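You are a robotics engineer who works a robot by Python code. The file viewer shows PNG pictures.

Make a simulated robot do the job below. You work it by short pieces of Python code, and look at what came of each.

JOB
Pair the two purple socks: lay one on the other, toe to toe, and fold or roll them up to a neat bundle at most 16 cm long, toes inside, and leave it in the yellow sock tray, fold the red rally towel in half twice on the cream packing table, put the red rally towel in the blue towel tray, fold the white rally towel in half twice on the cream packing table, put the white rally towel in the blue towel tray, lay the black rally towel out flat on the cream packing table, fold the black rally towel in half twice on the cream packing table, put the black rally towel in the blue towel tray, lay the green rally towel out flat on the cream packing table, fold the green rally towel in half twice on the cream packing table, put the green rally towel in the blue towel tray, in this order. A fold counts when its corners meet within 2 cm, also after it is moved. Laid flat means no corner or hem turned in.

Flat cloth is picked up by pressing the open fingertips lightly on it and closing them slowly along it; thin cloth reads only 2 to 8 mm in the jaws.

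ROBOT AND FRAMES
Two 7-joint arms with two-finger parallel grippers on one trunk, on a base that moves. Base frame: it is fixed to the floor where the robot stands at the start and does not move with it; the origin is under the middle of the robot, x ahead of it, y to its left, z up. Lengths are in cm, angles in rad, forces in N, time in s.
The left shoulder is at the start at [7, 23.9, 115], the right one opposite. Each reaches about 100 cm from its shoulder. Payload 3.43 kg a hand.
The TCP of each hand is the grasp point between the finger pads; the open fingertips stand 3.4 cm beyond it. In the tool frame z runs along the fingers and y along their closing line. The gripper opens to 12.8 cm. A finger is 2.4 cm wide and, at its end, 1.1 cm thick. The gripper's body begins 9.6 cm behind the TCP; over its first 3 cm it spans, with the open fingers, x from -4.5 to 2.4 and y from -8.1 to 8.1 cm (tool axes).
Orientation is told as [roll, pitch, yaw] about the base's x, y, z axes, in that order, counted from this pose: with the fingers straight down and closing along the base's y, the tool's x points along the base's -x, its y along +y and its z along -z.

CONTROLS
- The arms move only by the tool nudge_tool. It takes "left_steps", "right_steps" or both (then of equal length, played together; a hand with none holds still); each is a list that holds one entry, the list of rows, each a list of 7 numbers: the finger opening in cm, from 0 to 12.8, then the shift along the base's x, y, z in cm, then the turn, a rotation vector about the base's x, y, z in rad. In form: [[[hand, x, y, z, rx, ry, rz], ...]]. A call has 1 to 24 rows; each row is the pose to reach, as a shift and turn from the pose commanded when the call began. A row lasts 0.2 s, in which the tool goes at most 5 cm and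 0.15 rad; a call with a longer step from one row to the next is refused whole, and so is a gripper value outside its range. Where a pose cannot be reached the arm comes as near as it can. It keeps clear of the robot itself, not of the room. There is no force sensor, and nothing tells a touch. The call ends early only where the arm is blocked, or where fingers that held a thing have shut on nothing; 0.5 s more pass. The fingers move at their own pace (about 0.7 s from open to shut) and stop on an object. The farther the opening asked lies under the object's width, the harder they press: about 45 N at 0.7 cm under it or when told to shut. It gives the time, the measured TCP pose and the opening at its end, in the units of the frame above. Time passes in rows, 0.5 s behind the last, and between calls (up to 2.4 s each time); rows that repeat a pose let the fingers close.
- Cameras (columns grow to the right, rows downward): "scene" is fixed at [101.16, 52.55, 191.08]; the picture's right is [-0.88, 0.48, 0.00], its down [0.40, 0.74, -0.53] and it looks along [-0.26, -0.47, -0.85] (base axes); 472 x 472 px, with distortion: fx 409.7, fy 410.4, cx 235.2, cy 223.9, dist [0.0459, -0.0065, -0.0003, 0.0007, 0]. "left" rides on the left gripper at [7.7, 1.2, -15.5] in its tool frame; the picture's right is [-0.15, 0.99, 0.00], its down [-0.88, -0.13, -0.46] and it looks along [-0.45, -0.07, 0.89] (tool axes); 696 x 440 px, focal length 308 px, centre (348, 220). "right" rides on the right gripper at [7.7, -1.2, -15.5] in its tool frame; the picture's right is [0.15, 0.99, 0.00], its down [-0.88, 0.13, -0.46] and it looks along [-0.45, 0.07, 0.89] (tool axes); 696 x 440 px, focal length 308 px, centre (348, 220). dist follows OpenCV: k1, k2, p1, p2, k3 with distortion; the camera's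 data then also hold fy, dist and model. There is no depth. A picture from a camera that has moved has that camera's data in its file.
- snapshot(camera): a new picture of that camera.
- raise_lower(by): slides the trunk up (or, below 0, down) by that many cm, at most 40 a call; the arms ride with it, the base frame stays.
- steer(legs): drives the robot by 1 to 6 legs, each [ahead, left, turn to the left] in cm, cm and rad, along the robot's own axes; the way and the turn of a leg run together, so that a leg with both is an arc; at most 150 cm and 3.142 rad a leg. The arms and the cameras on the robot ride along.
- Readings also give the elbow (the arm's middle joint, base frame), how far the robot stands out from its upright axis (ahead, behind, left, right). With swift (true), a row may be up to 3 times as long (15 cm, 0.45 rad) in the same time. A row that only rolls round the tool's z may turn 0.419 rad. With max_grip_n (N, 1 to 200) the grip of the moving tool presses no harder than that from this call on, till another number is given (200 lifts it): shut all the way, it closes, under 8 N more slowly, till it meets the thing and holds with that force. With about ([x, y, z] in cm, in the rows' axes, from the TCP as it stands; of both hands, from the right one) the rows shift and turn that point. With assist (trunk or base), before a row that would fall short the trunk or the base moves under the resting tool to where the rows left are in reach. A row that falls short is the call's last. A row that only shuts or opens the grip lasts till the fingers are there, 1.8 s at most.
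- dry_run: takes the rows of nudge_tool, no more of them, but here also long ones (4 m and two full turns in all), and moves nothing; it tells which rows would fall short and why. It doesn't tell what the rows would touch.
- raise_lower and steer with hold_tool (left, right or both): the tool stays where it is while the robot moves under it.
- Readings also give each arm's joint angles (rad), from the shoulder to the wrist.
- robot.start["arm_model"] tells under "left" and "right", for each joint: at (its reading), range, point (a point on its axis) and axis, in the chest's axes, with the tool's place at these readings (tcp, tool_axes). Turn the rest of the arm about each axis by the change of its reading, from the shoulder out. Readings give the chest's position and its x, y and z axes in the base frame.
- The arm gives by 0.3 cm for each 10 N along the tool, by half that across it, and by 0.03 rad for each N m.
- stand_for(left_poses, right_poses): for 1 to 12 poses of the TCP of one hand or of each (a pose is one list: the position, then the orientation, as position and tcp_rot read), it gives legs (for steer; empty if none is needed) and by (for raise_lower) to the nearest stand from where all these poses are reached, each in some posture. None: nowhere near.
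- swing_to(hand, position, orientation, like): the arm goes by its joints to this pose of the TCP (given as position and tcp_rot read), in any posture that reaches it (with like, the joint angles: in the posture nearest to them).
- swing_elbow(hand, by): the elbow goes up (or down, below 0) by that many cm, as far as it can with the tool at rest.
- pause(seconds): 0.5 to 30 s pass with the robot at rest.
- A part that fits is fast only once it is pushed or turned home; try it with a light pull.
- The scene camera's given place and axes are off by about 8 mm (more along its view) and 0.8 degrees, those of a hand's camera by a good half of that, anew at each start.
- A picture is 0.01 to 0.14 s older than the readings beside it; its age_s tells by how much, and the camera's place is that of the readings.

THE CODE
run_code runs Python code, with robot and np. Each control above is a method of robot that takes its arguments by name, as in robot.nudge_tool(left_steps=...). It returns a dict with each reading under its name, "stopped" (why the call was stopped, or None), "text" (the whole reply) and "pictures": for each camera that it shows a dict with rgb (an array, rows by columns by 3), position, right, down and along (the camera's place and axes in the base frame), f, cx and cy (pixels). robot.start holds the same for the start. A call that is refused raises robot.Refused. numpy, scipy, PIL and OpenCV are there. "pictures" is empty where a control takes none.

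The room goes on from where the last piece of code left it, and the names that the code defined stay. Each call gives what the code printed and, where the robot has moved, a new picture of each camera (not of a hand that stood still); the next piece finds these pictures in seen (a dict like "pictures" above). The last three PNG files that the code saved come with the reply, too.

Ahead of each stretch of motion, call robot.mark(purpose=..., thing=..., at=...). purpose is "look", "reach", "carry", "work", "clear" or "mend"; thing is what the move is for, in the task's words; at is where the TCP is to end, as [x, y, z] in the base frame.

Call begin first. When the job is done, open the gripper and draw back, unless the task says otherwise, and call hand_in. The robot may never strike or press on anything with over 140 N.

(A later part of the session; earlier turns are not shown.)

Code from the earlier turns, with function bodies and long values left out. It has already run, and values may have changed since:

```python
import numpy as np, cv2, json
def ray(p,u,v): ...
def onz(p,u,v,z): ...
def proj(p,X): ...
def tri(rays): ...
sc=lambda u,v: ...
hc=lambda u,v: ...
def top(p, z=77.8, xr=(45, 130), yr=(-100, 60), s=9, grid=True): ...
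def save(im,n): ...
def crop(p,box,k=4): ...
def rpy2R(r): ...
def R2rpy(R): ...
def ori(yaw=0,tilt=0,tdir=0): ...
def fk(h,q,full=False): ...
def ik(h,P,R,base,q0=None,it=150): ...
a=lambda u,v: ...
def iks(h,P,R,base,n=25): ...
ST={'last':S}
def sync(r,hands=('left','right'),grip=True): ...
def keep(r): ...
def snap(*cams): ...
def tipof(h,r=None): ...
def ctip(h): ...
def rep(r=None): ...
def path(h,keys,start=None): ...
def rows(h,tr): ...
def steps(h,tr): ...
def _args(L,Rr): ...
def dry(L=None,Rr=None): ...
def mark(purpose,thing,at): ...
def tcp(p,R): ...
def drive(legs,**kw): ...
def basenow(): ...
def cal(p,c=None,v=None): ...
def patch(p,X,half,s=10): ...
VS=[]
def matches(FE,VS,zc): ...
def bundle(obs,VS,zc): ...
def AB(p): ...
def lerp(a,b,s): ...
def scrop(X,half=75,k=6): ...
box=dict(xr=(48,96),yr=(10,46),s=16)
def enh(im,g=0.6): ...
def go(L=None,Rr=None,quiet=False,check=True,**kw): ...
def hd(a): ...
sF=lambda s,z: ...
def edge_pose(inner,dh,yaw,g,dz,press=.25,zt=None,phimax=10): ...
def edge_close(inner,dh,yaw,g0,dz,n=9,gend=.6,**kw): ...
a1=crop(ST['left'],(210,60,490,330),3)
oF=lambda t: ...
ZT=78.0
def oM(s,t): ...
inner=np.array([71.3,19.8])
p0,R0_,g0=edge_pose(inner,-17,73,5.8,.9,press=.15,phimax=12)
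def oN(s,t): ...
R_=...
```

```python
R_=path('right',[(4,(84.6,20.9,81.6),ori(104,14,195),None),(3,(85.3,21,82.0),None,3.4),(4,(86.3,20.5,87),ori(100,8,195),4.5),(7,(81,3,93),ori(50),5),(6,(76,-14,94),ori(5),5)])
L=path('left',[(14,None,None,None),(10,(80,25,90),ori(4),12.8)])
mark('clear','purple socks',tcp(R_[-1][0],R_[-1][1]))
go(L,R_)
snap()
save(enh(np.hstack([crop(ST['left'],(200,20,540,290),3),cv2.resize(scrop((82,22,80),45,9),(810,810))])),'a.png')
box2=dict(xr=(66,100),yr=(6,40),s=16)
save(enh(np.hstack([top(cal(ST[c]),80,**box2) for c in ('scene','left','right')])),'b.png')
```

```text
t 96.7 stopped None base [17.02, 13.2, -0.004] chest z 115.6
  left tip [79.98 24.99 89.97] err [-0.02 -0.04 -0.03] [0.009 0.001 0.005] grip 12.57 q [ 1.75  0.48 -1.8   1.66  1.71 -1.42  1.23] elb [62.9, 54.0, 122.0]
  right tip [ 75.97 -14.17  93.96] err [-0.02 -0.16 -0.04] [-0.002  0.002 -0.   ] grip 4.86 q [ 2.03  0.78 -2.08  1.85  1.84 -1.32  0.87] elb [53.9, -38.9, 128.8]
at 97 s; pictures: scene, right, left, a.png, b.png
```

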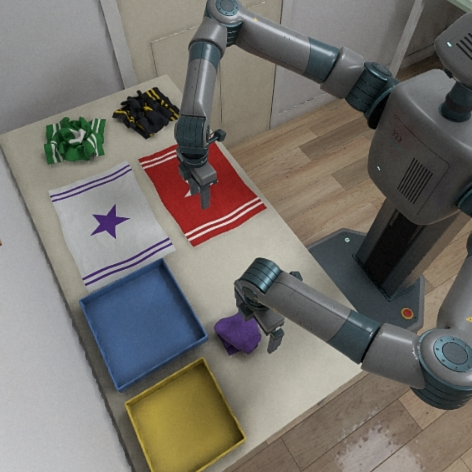

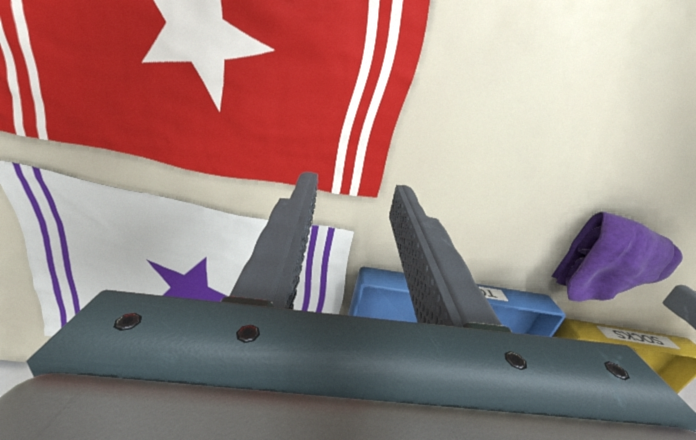

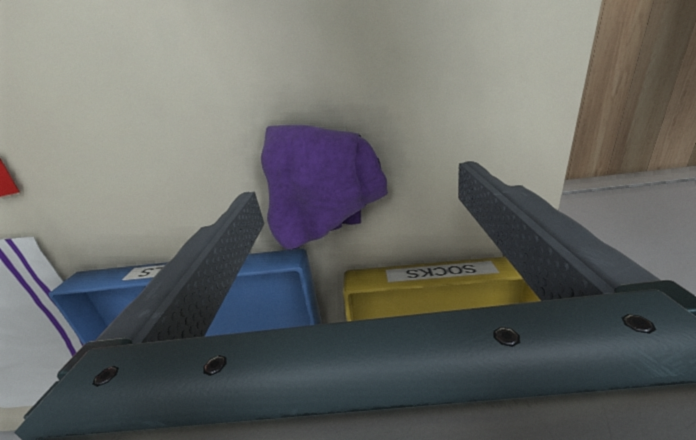

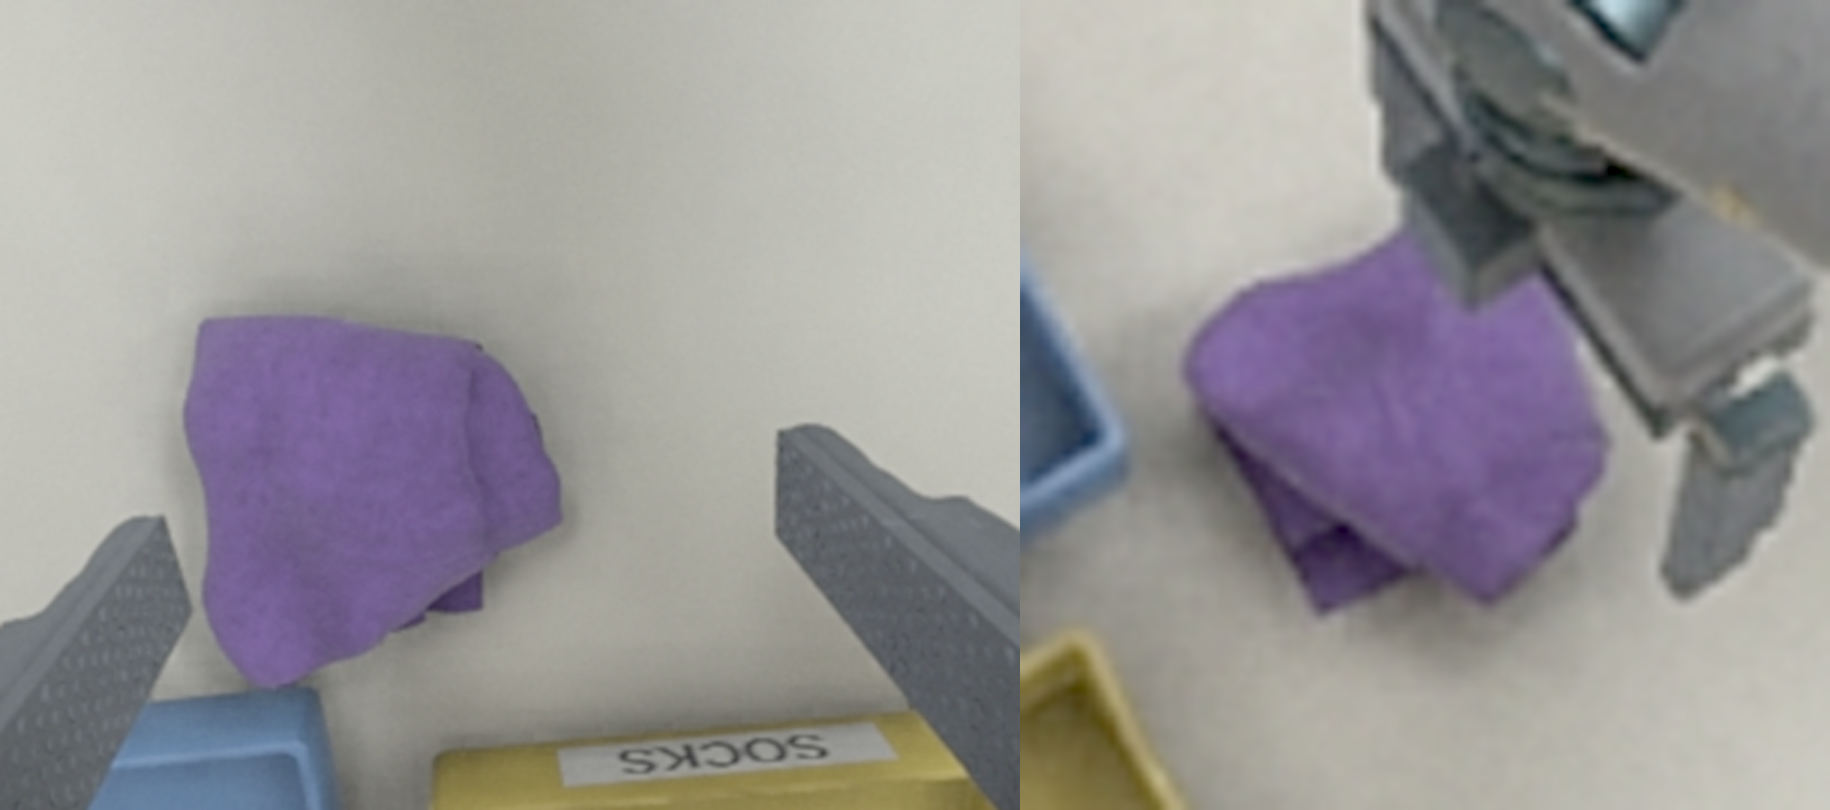

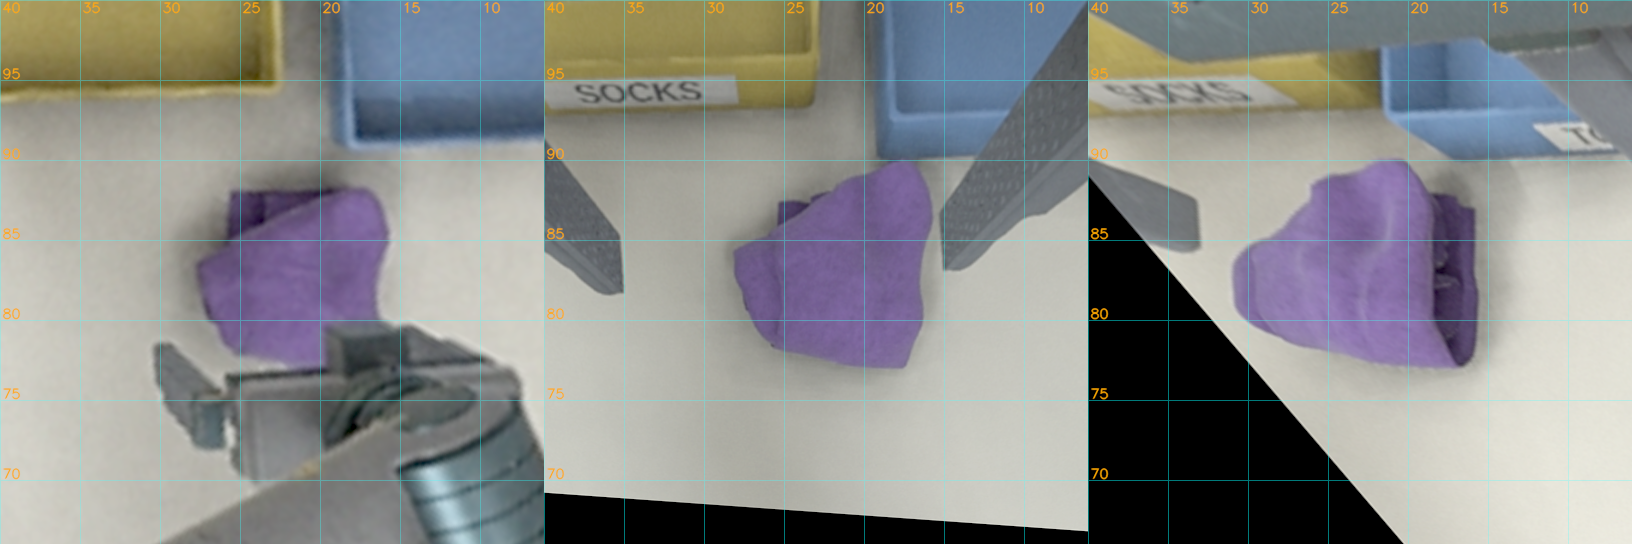

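```python
Rb_=ori(2,20,2)
L=path('left',[(5,(83.3,22.1,83.5),Rb_,12.8),(5,(84.3,22.0,ZT+.41-.12),None,None),(9,(84.3,21.7,ZT+.41-.1),None,3.8),(1,None,None,None)])
mark('reach','sock bundle',tcp(L[-1][0],L[-1][1]))
go(L,max_grip_n=6)
snap('left');a1=crop(ST['left'],(220,60,490,330),3)
mark('carry','sock bundle to the yellow sock tray',tcp((106,34.5,79.3),Rb_))
go(path('left',[(7,(85,22.5,86.5),None,None)]))
snap()
save(enh(np.hstack([a1,crop(ST['left'],(220,60,490,330),3)])),'a.png')
save(enh(np.hstack([crop(ST['right'],(496,120,696,320),4),cv2.resize(scrop((84,22,84),45,9),(800,800))])),'b.png')
```

```text
!! t: 106.9
left_position: [83.14, 21.59, 81.63]
left_tcp_rot: [0.005, -0.347, 0.033]
left_grip_width: 3.66
left_joint angles: [1.604, 0.417, -1.927, 1.763, 1.161, -1.189, 1.515]
left_elbow: [64.4, 51.4, 115.5]
right_position: [76.0, -14.15, 97.43]
right_tcp_rot: [0.0, 0.002, 0.089]
right_grip_width: 4.86
right_joint angles: [2.039, 0.775, -2.08, 1.843, 1.847, -1.326, 0.86]
right_elbow: [53.8, -38.99, 128.6]
left joints allow a turn about the tool's z of: [4.712, -2.269]
trunk travel left (down, up): [-63.3, 30.7]
robot x, y, heading: [17.03, 13.2, -0.004]
stands out: [68.0, 30.0, 46.0, 60.0]
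chest position: [17.49, 12.85, 115.25]
chest axes: [[1.0, -0.0002, -0.0044], [0.0002, 1.0, 0.0007], [0.0044, -0.0007, 1.0]]
stopped in row 20 (left hand): the held thing left the tool; the commanded pose is now the measured one
t 106.9 stopped stopped in row 20 (left hand): the held thing left the tool; the commanded pose is now the measured one base [17.03, 13.2, -0.004] chest z 115.25
  left tip [84.3  21.65 78.43] err [ 0.   -0.07  0.13] [ 0.005  0.002 -0.   ] grip 3.66 q [ 1.6   0.42 -1.93  1.76  1.16 -1.19  1.52] elb [64.4, 51.4, 115.5]
  right tip [ 75.99 -14.15  94.03] err [ 0.   -0.15  0.03] [-0.     0.002  0.002] grip 4.86 q [ 2.04  0.78 -2.08  1.84  1.85 -1.33  0.86] elb [53.8, -38.99, 128.6]
Traceback (most recent call last):
  File "code31", line 5, in <module>
    go(L,max_grip_n=6)
    ~~^^^^^^^^^^^^^^^^
  File "code19", line 18, in go
    print('!!',r['text']);rep(r);raise RuntimeError('stopped/off: %s %.1f'%(r['stopped'],off))
                                 ^^^^^^^^^^^^^^^^^^^^^^^^^^^^^^^^^^^^^^^^^^^^^^^^^^^^^^^^^^^^^
RuntimeError: stopped/off: stopped in row 20 (left hand): the held thing left the tool; the commanded pose is now the measured one 0.1
at 107 s; pictures: scene, left
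```

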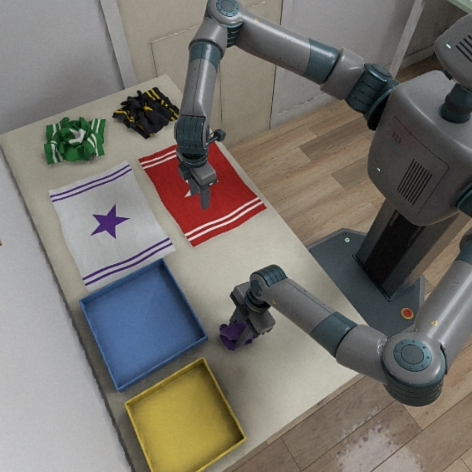

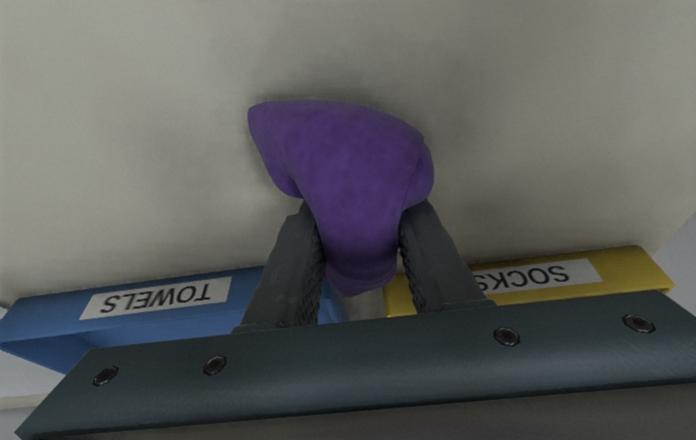

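```python
sync(ST['last'],('left',),grip=False)
mark('carry','sock bundle to the yellow sock tray',tcp((106,34.5,79.3),Rb_))
go(path('left',[(2,(84.3,21.7,78.5),Rb_,3.0),(8,(85,22.5,86.5),None,None)]),max_grip_n=12)
snap()
save(enh(np.hstack([crop(ST['right'],(496,120,696,320),4),cv2.resize(scrop((84,22,84),45,9),(800,800))])),'b.png')
```

```text
!! t: 109.4
left_position: [83.18, 21.74, 82.32]
left_tcp_rot: [0.002, -0.353, 0.033]
left_grip_width: 2.94
left_joint angles: [1.613, 0.426, -1.92, 1.773, 1.162, -1.192, 1.511]
left_elbow: [64.3, 51.8, 115.9]
right_position: [76.0, -14.16, 97.43]
right_tcp_rot: [0.0, 0.002, 0.089]
right_grip_width: 4.86
right_joint angles: [2.039, 0.775, -2.08, 1.843, 1.847, -1.326, 0.86]
right_elbow: [53.8, -38.99, 128.6]
left joints allow a turn about the tool's z of: [4.712, -2.269]
trunk travel left (down, up): [-63.3, 30.7]
robot x, y, heading: [17.03, 13.2, -0.004]
stands out: [68.0, 30.0, 46.0, 60.0]
chest position: [17.49, 12.84, 115.25]
chest axes: [[1.0, -0.0003, -0.0045], [0.0003, 1.0, 0.0008], [0.0045, -0.0008, 1.0]]
stopped in row 5 (left hand): the held thing left the tool; the commanded pose is now the measured one
t 109.4 stopped stopped in row 5 (left hand): the held thing left the tool; the commanded pose is now the measured one base [17.03, 13.2, -0.004] chest z 115.25
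  left tip [84.35 21.79 79.13] err [-0.66 -0.72 -7.37] [ 0.002 -0.004 -0.001] grip 2.94 q [ 1.61  0.43 -1.92  1.77  1.16 -1.19  1.51] elb [64.3, 51.8, 115.9]
  right tip [ 75.99 -14.16  94.03] err [ 0.   -0.16  0.03] [-0.     0.002  0.002] grip 4.86 q [ 2.04  0.78 -2.08  1.84  1.85 -1.33  0.86] elb [53.8, -38.99, 128.6]
Traceback (most recent call last):
  File "code32", line 4, in <module>
    go(path('left',[(2,(84.3,21.7,78.5),Rb_,3.0),(8,(85,22.5,86.5),None,None)]),max_grip_n=12)
    ~~^^^^^^^^^^^^^^^^^^^^^^^^^^^^^^^^^^^^^^^^^^^^^^^^^^^^^^^^^^^^^^^^^^^^^^^^^^^^^^^^^^^^^^^^
  File "code19", line 18, in go
    print('!!',r['text']);rep(r);raise RuntimeError('stopped/off: %s %.1f'%(r['stopped'],off))
                                 ^^^^^^^^^^^^^^^^^^^^^^^^^^^^^^^^^^^^^^^^^^^^^^^^^^^^^^^^^^^^^
RuntimeError: stopped/off: stopped in row 5 (left hand): the held thing left the tool; the commanded pose is now the measured one 7.4
at 110 s; pictures: scene, left
```

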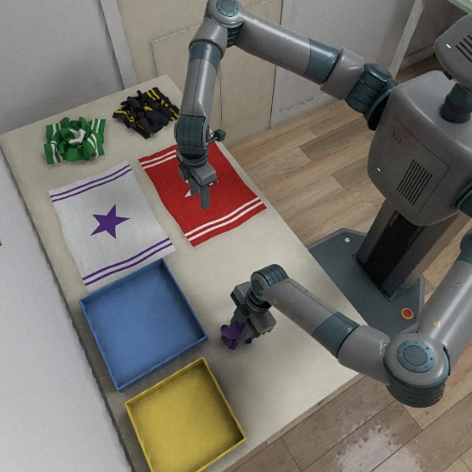

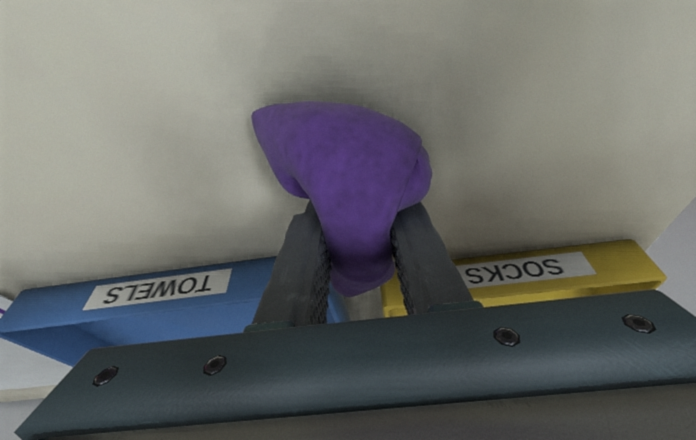

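```python
sync(ST['last'],('left',),grip=False)
go(path('left',[(7,(85,22.5,86.5),Rb_,3.0)]))
snap()
save(enh(np.hstack([crop(ST['right'],(496,120,696,320),4),cv2.resize(scrop((84,22,84),45,9),(800,800))])),'b.png')
```

```text
t 115.1 stopped None base [17.03, 13.2, -0.004] chest z 115.39
  left tip [84.98 22.51 86.49] err [-0.03  0.01 -0.01] [ 0.    -0.004 -0.002] grip 2.91 q [ 1.72  0.46 -1.87  1.79  1.28 -1.25  1.44] elb [63.5, 52.9, 120.3]
  right tip [ 75.98 -14.15  94.01] err [-0.01 -0.15  0.01] [-0.     0.002  0.002] grip 4.86 q [ 2.04  0.78 -2.08  1.84  1.84 -1.32  0.86] elb [53.8, -38.99, 128.6]
at 117 s; pictures: scene, left, b.png
```

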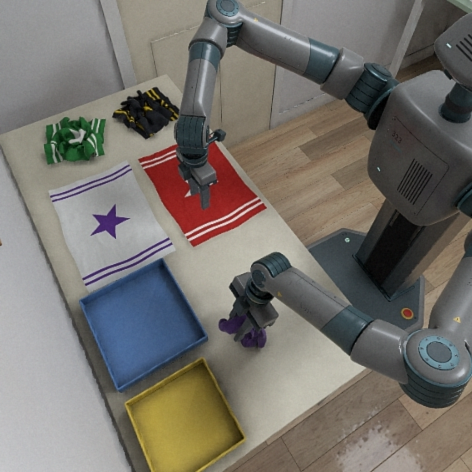

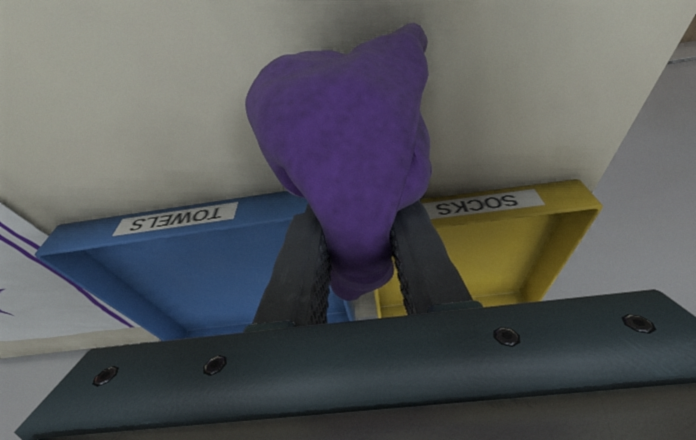

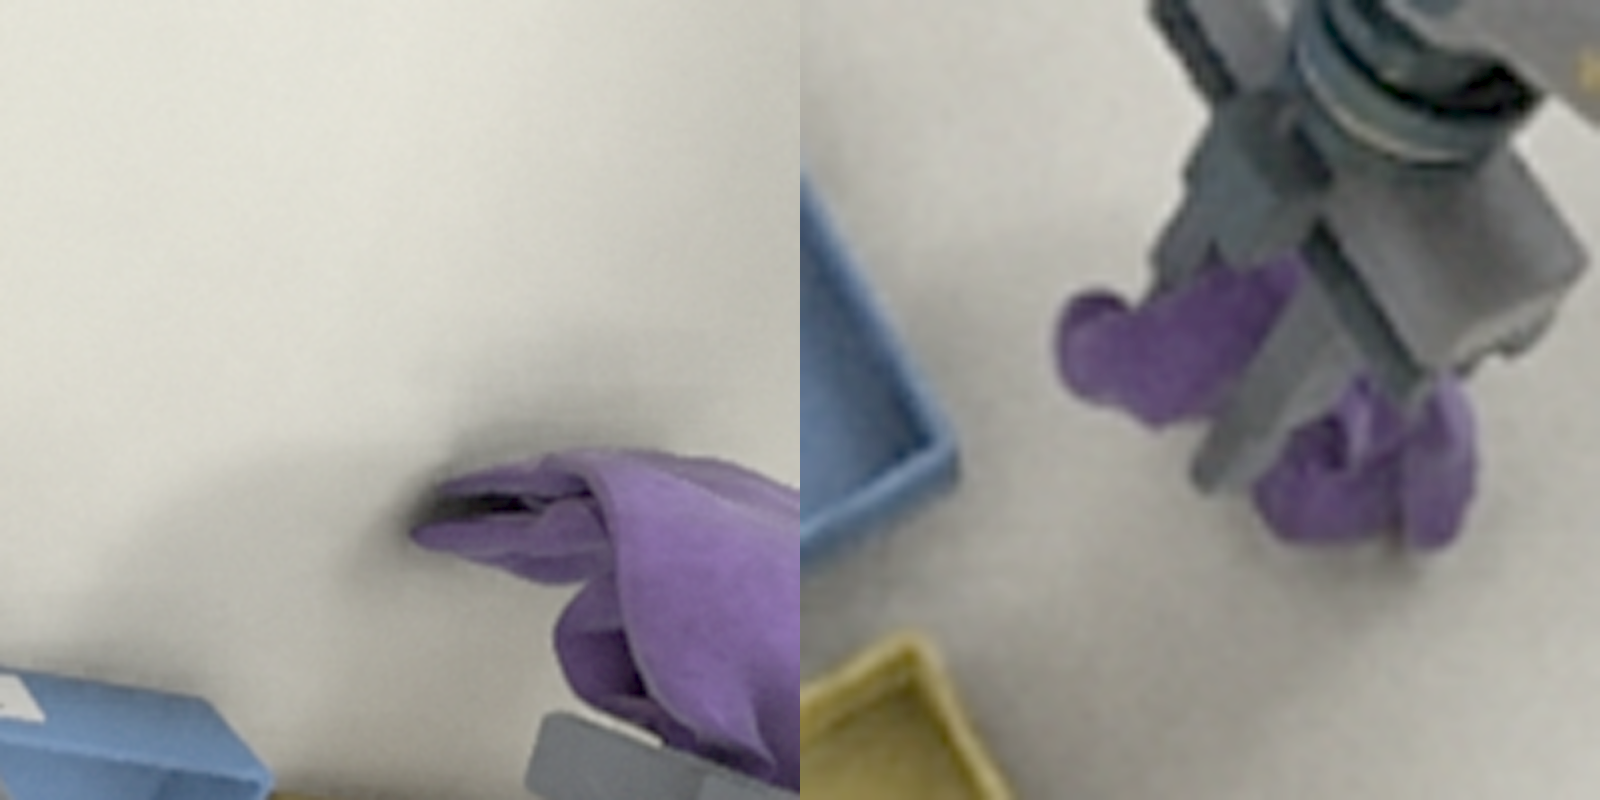

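```python
go(path('left',[(6,(87,25,94.5),None,None)]),quiet=True)
drive([[10,0,0]])
go(path('left',[(8,(110,34.5,93.5),None,None)]))
snap()
save(enh(np.hstack([crop(ST['left'],(220,20,490,290),3),cv2.resize(scrop((106,34,88),55,9),(810,810))])),'b.png')
```

```text
t 126.7 stopped None base [26.89, 13.3, -0.002] chest z 115.22
  left tip [96.93 25.03 94.52] err [0. 0. 0.] [0. 0. 0.] grip 2.91 q [ 1.83  0.5  -1.81  1.74  1.43 -1.31  1.3 ] elb [72.0, 54.7, 124.5]
  right tip [ 85.93 -14.13  94.08] err [0. 0. 0.] [0. 0. 0.] grip 4.86 q [ 2.04  0.78 -2.08  1.84  1.85 -1.33  0.86] elb [63.7, -39.0, 128.6]
t 129.2 stopped None base [26.89, 13.3, -0.002] chest z 115.2
  left tip [110.    34.53  93.43] err [ 0.    0.04 -0.07] [-0.002  0.002 -0.001] grip 2.91 q [ 1.74  0.49 -1.79  1.24  1.5  -1.24  0.81] elb [72.9, 54.1, 121.2]
  right tip [ 85.96 -14.11  94.04] err [ 0.04  0.02 -0.04] [-0.     0.002 -0.   ] grip 4.86 q [ 2.04  0.78 -2.08  1.84  1.85 -1.33  0.86] elb [63.7, -39.0, 128.6]
at 131 s; pictures: scene, right, left, b.png
```

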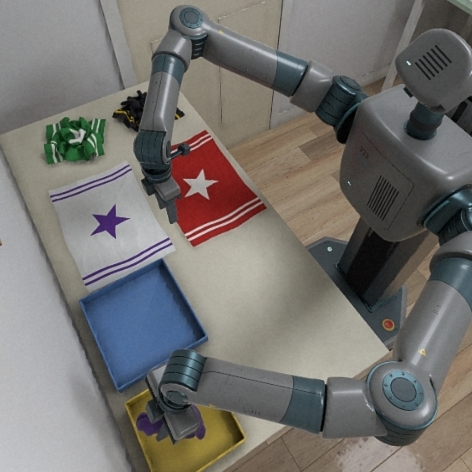

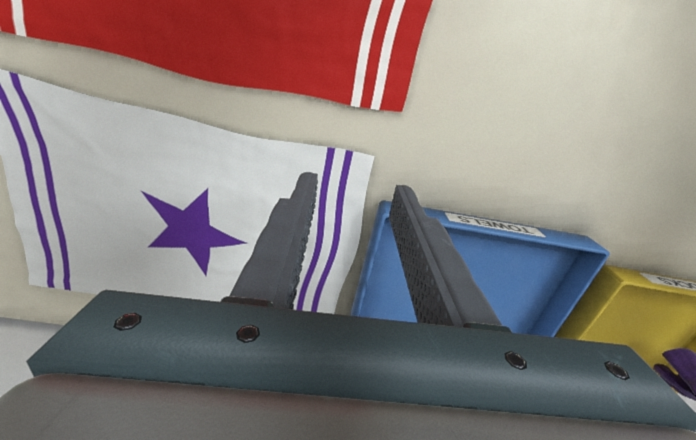

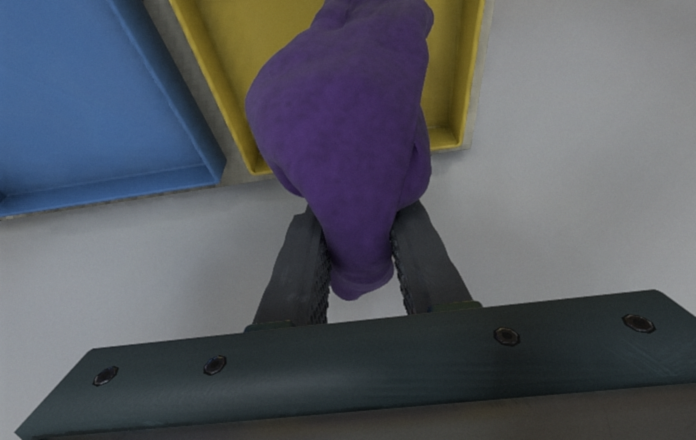

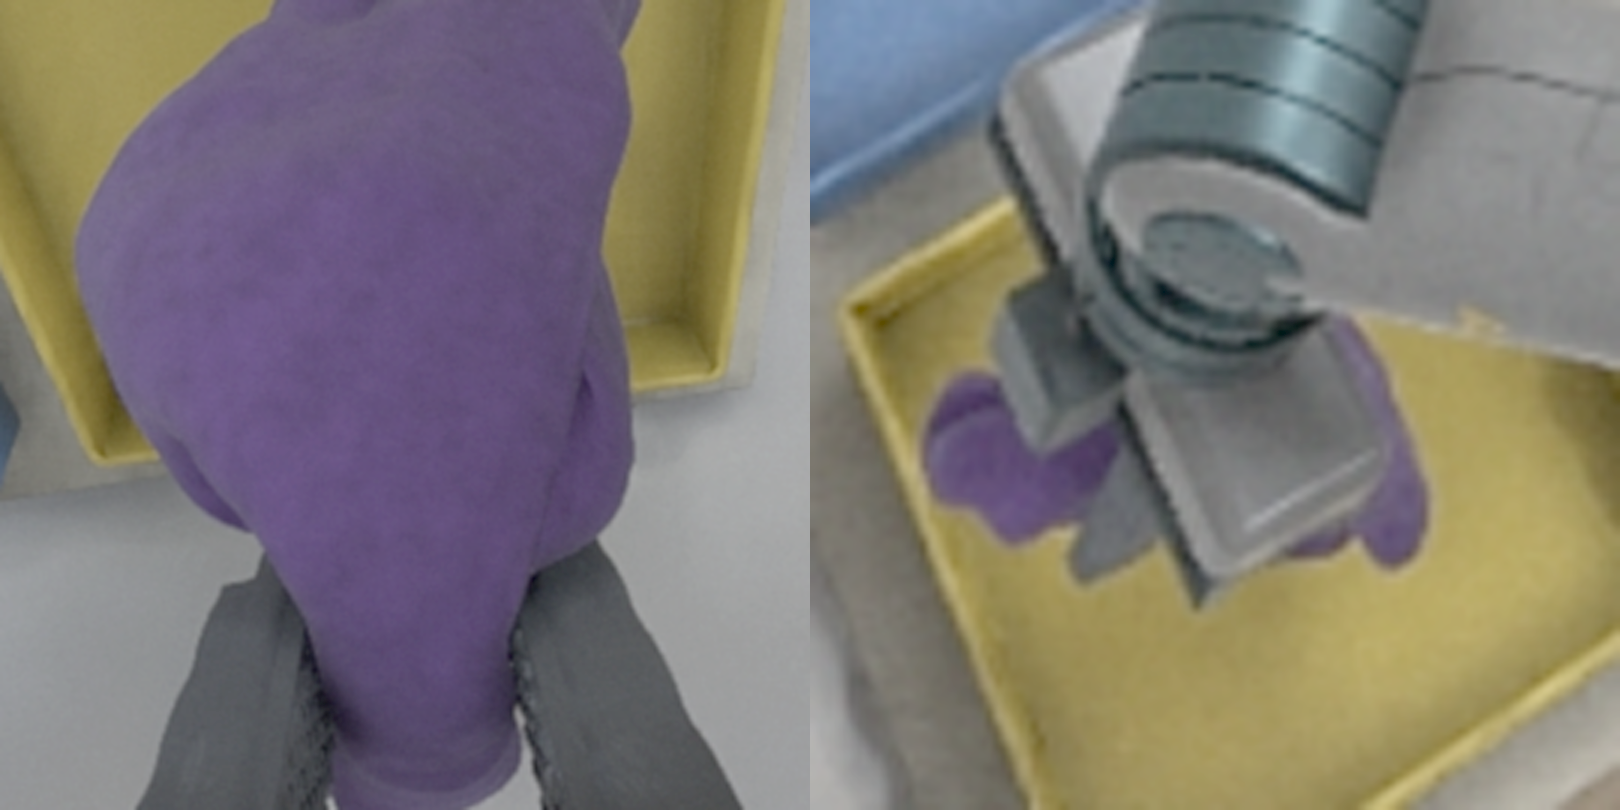

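```python
snap();rep()
a1=crop(ST['right'],(596,280,696,420),6)
save(enh(np.hstack([a1,cv2.resize(crop(ST['left'],(240,0,520,280),3),(840,840))])),'a.png')
for c in ('left','right','scene'):
    print(c,[proj(cal(ST[c]),X).round(0) for X in [(103,34.5,85),(103,34.5,90),(100,34.5,85),(110,34.5,93.5)]])
```

```text
t 129.2 stopped None base [26.89, 13.3, -0.002] chest z 115.2
  left tip [110.    34.53  93.43] err [ 0.    0.04 -0.07] [-0.002  0.002 -0.001] grip 2.91 q [ 1.74  0.49 -1.79  1.24  1.5  -1.24  0.81] elb [72.9, 54.1, 121.2]
  right tip [ 85.96 -14.11  94.04] err [ 0.04  0.02 -0.04] [-0.     0.002 -0.   ] grip 4.86 q [ 2.04  0.78 -2.08  1.84  1.85 -1.33  0.86] elb [63.7, -39.0, 128.6]
left [array([337.,  31.]), array([339.,  59.]), array([330., -26.]), array([354., 194.])]
right [array([675., 360.]), array([714., 396.]), array([691., 345.]), array([701., 461.])]
scene [array([191., 415.]), array([189., 411.]), array([202., 408.]), array([157., 427.])]
at 132 s; pictures: a.png
```

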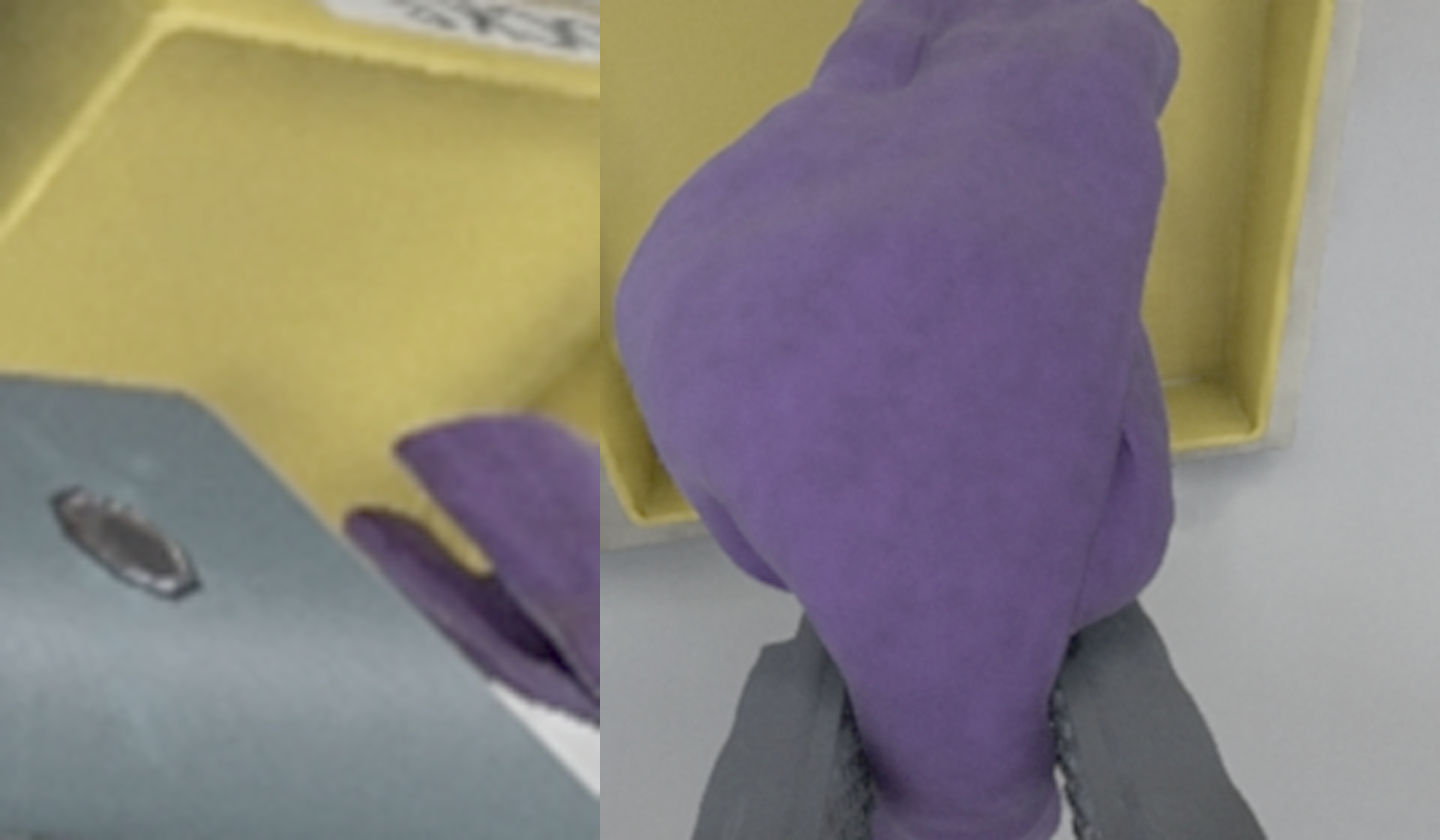

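```python
for uv in [(596+395/6,280+447/6),(596+346/6,280+520/6)]:
    o,d=ray(cal(ST['right']),*uv)
    print([ (o+d*(y-o[1])/d[1]).round(1) for y in (30,31.5,33)])
for uv in [(315,5),(430,15)]:
    print([onz(cal(ST['left']),*uv,z).round(1) for z in (86,90,94)])
```

```text
[array([101.4,  30. ,  86.2]), array([102.2,  31.5,  85.3]), array([102.9,  33. ,  84.5])]
[array([103.4,  30. ,  86.5]), array([104.2,  31.5,  85.7]), array([105. ,  33. ,  84.8])]
[array([101.2,  33.4,  86. ]), array([100.4,  33.6,  90. ]), array([99.6, 33.9, 94. ])]
[array([102.6,  40.4,  86. ]), array([101.5,  39.4,  90. ]), array([100.4,  38.4,  94. ])]
at 132 s; pictures: none, as the robot has not moved
```

```python
L=path('left',[(5,(115,34.3,88),None,None),(3,(114.3,34.3,86.0),None,None),(4,(111.2,34.3,84.4),None,None),(4,(107.6,34.3,82.0),None,None),(4,(105.6,34.3,79.9),None,None)])
mark('carry','sock bundle to the yellow sock tray',tcp(L[-1][0],L[-1][1]))
go(L)
snap()
save(enh(np.hstack([crop(ST['left'],(220,20,490,290),3),cv2.resize(scrop((106,34,82),55,9),(810,810))])),'b.png')
save(enh(crop(ST['right'],(556,240,696,400),6)),'a.png')
```

```text
t 136.7 stopped None base [26.88, 13.3, -0.002] chest z 115.22
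  left tip [105.63  34.31  79.87] err [ 0.03  0.01 -0.03] [ 0.    -0.     0.002] grip 2.91 q [ 1.59  0.54 -1.88  1.41  1.32 -1.07  1.02] elb [72.3, 56.4, 115.0]
  right tip [ 85.97 -14.1   94.04] err [ 0.05  0.03 -0.04] [-0.     0.002 -0.   ] grip 4.86 q [ 2.04  0.78 -2.08  1.84  1.85 -1.33  0.86] elb [63.7, -39.0, 128.6]
at 137 s; pictures: scene, left, b.png, a.png
```

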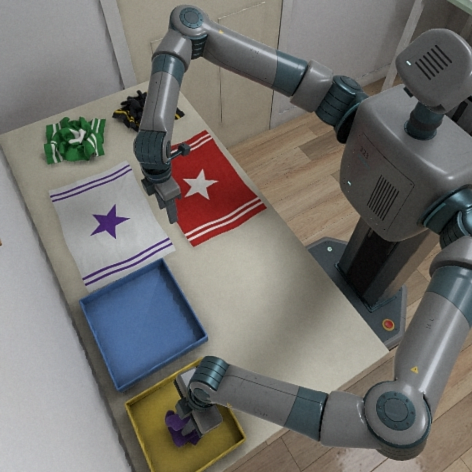

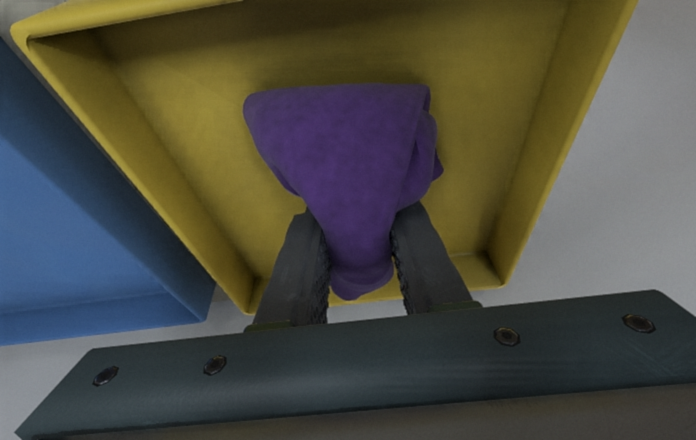

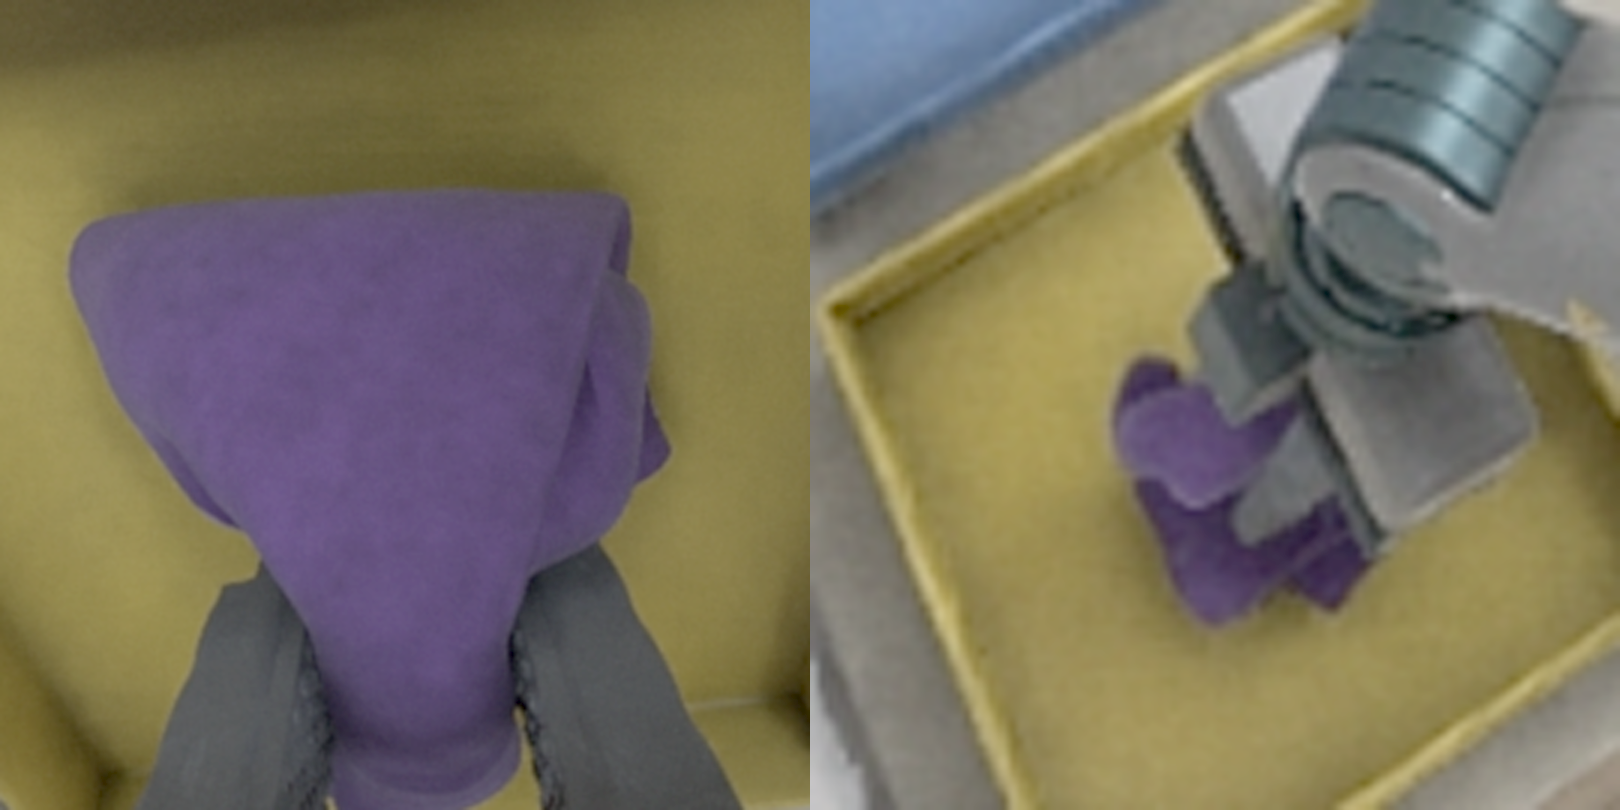

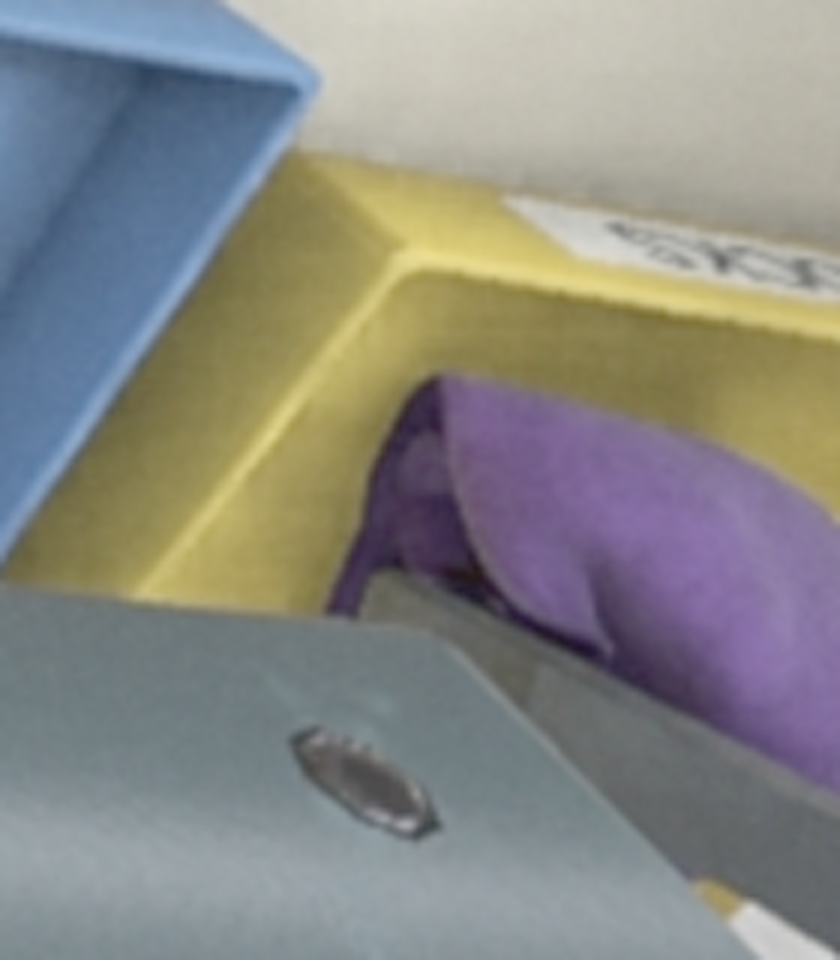

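```python
L=path('left',[(2,(105.6,34.3,80.1),None,4.6),(4,(105.5,34.3,80.6),None,11.0),(5,(103,34.3,88),None,None),(4,(99,32,92),ori(2,8,2),None)])
mark('clear','sock bundle',tcp(L[-1][0],L[-1][1]))
go(L)
snap()
save(enh(np.hstack([crop(ST['left'],(220,80,490,350),3),cv2.resize(scrop((106,34,82),55,9),(810,810))])),'b.png')
box3=dict(xr=(90,122),yr=(18,50),s=18)
save(enh(np.hstack([top(cal(ST[c]),80.5,**box3) for c in ('scene','left','right')])),'a.png')
```

```text
t 140.4 stopped None base [26.88, 13.3, -0.002] chest z 115.23
  left tip [99.04 31.99 92.01] err [ 0.04 -0.    0.01] [-0.002 -0.    -0.002] grip 11.01 q [ 1.77  0.55 -1.8   1.48  1.63 -1.38  0.96] elb [71.6, 56.4, 122.1]
  right tip [ 85.98 -14.1   94.04] err [ 0.06  0.03 -0.04] [-0.     0.002 -0.   ] grip 4.86 q [ 2.04  0.78 -2.08  1.84  1.85 -1.33  0.86] elb [63.7, -39.0, 128.6]
at 140 s; pictures: scene, left, b.png, a.png
```

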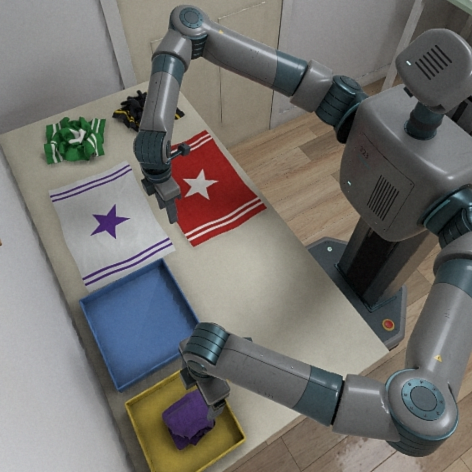

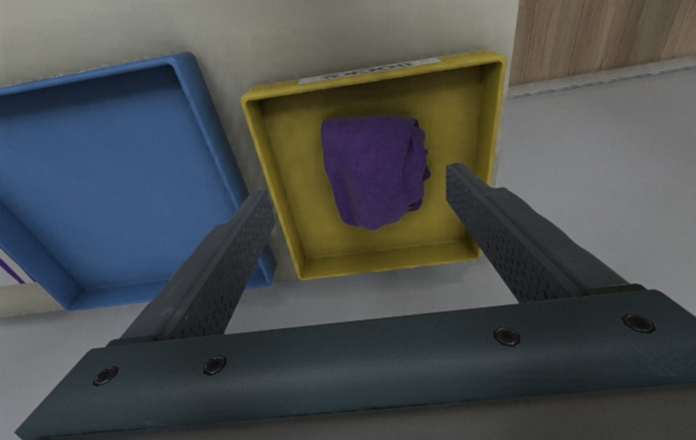

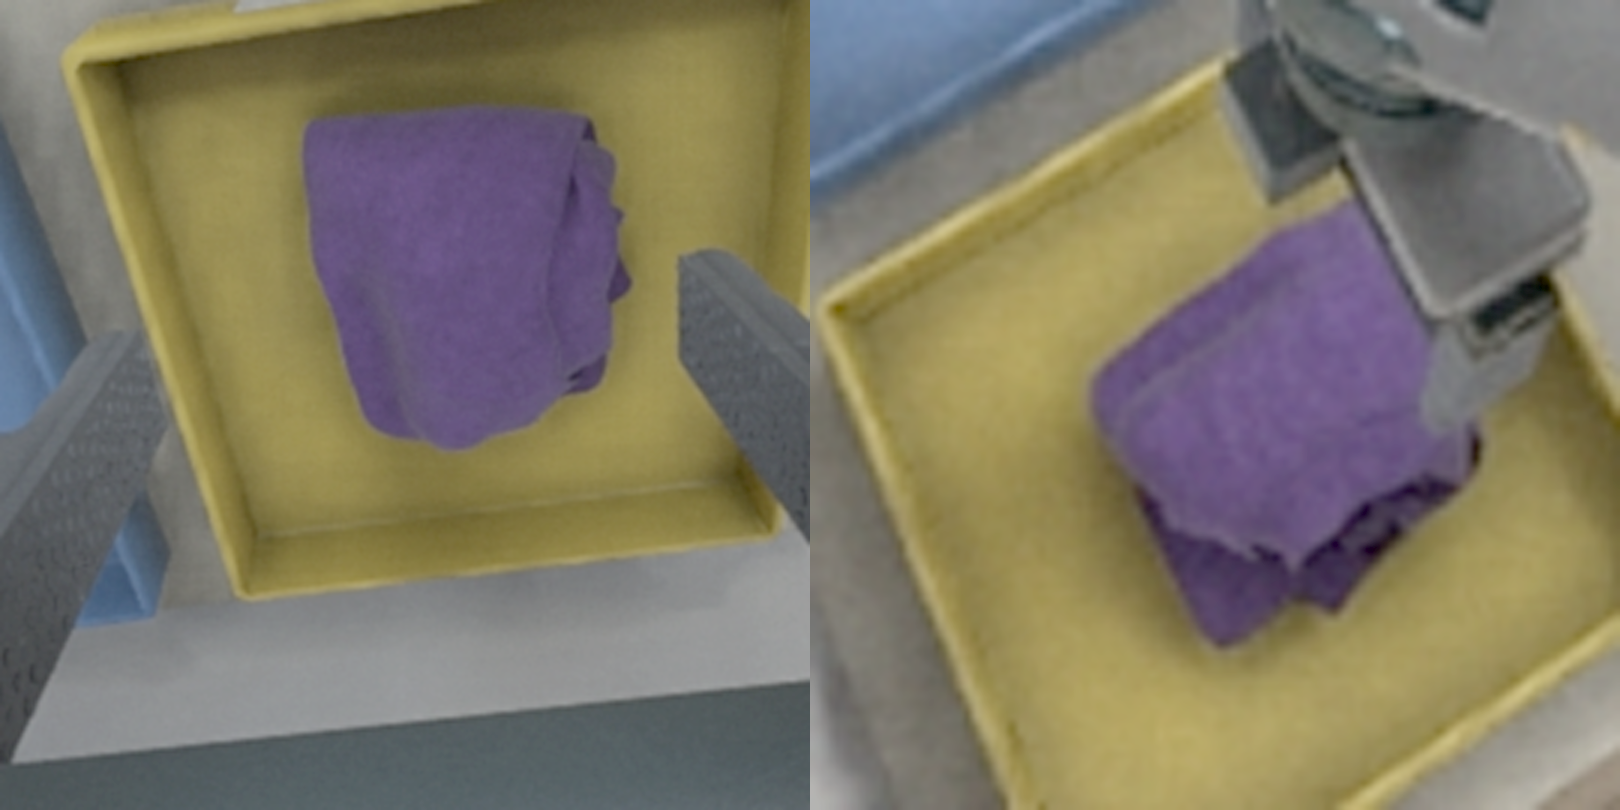

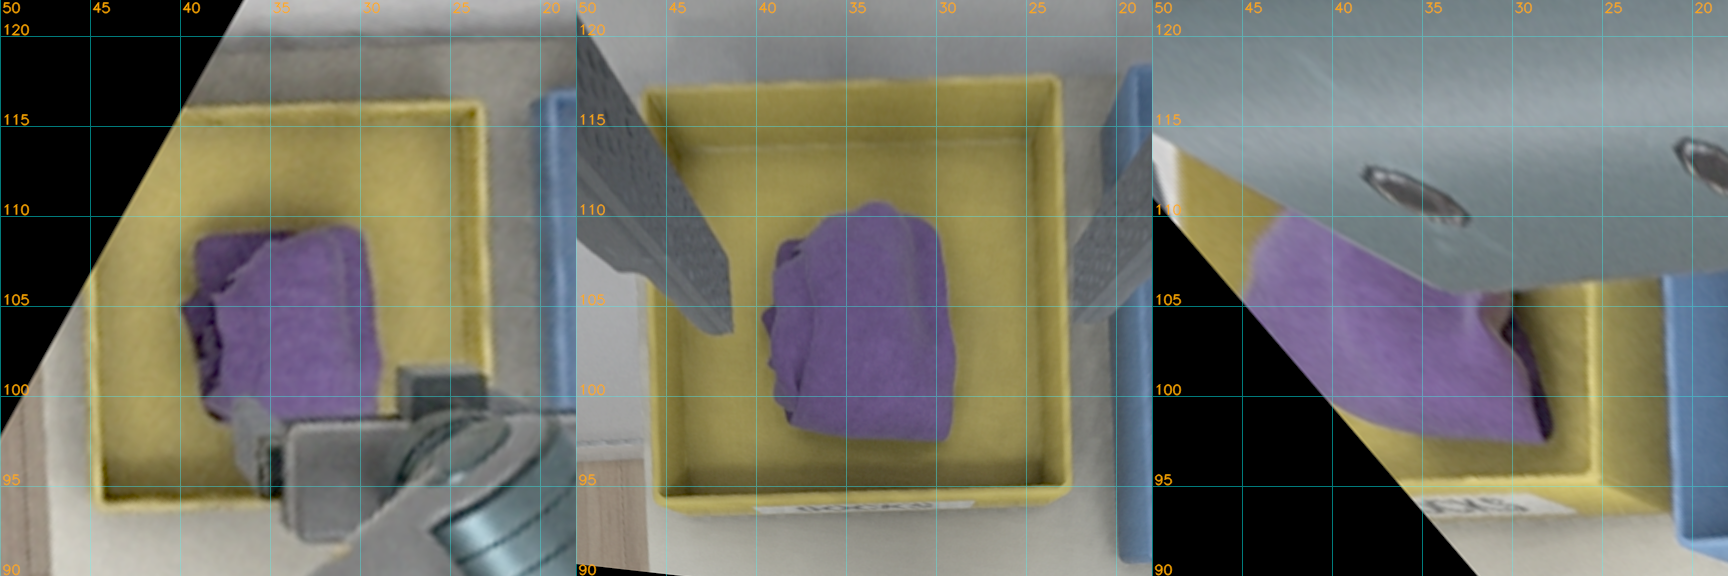

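```python
mark('reach','red rally towel',(81.6,-30.6,81.4))
drive([[-8,-38.3,0]])
snap()
boxR=dict(xr=(50,90),yr=(-58,-4),s=14)
save(np.hstack([top(cal(VS[0]),78.5,**boxR),top(cal(VS[4]),78.5,**boxR)]),'a.png')
save(np.hstack([top(cal(ST['scene']),78.5,**boxR),top(cal(ST['right']),78.5,**boxR)]),'b.png')
```

```text
t 143.3 stopped None base [18.74, -25.32, -0.004] chest z 115.23
  left tip [90.92 -6.61 92.02] err [0. 0. 0.] [0. 0. 0.] grip 11.01 q [ 1.77  0.55 -1.8   1.48  1.63 -1.38  0.96] elb [63.7, 18.0, 122.1]
  right tip [ 77.67 -52.63  94.03] err [0. 0. 0.] [0. 0. 0.] grip 4.86 q [ 2.04  0.78 -2.08  1.84  1.85 -1.33  0.86] elb [55.3, -77.3, 128.6]
at 143 s; pictures: scene, right, left, a.png, b.png
```

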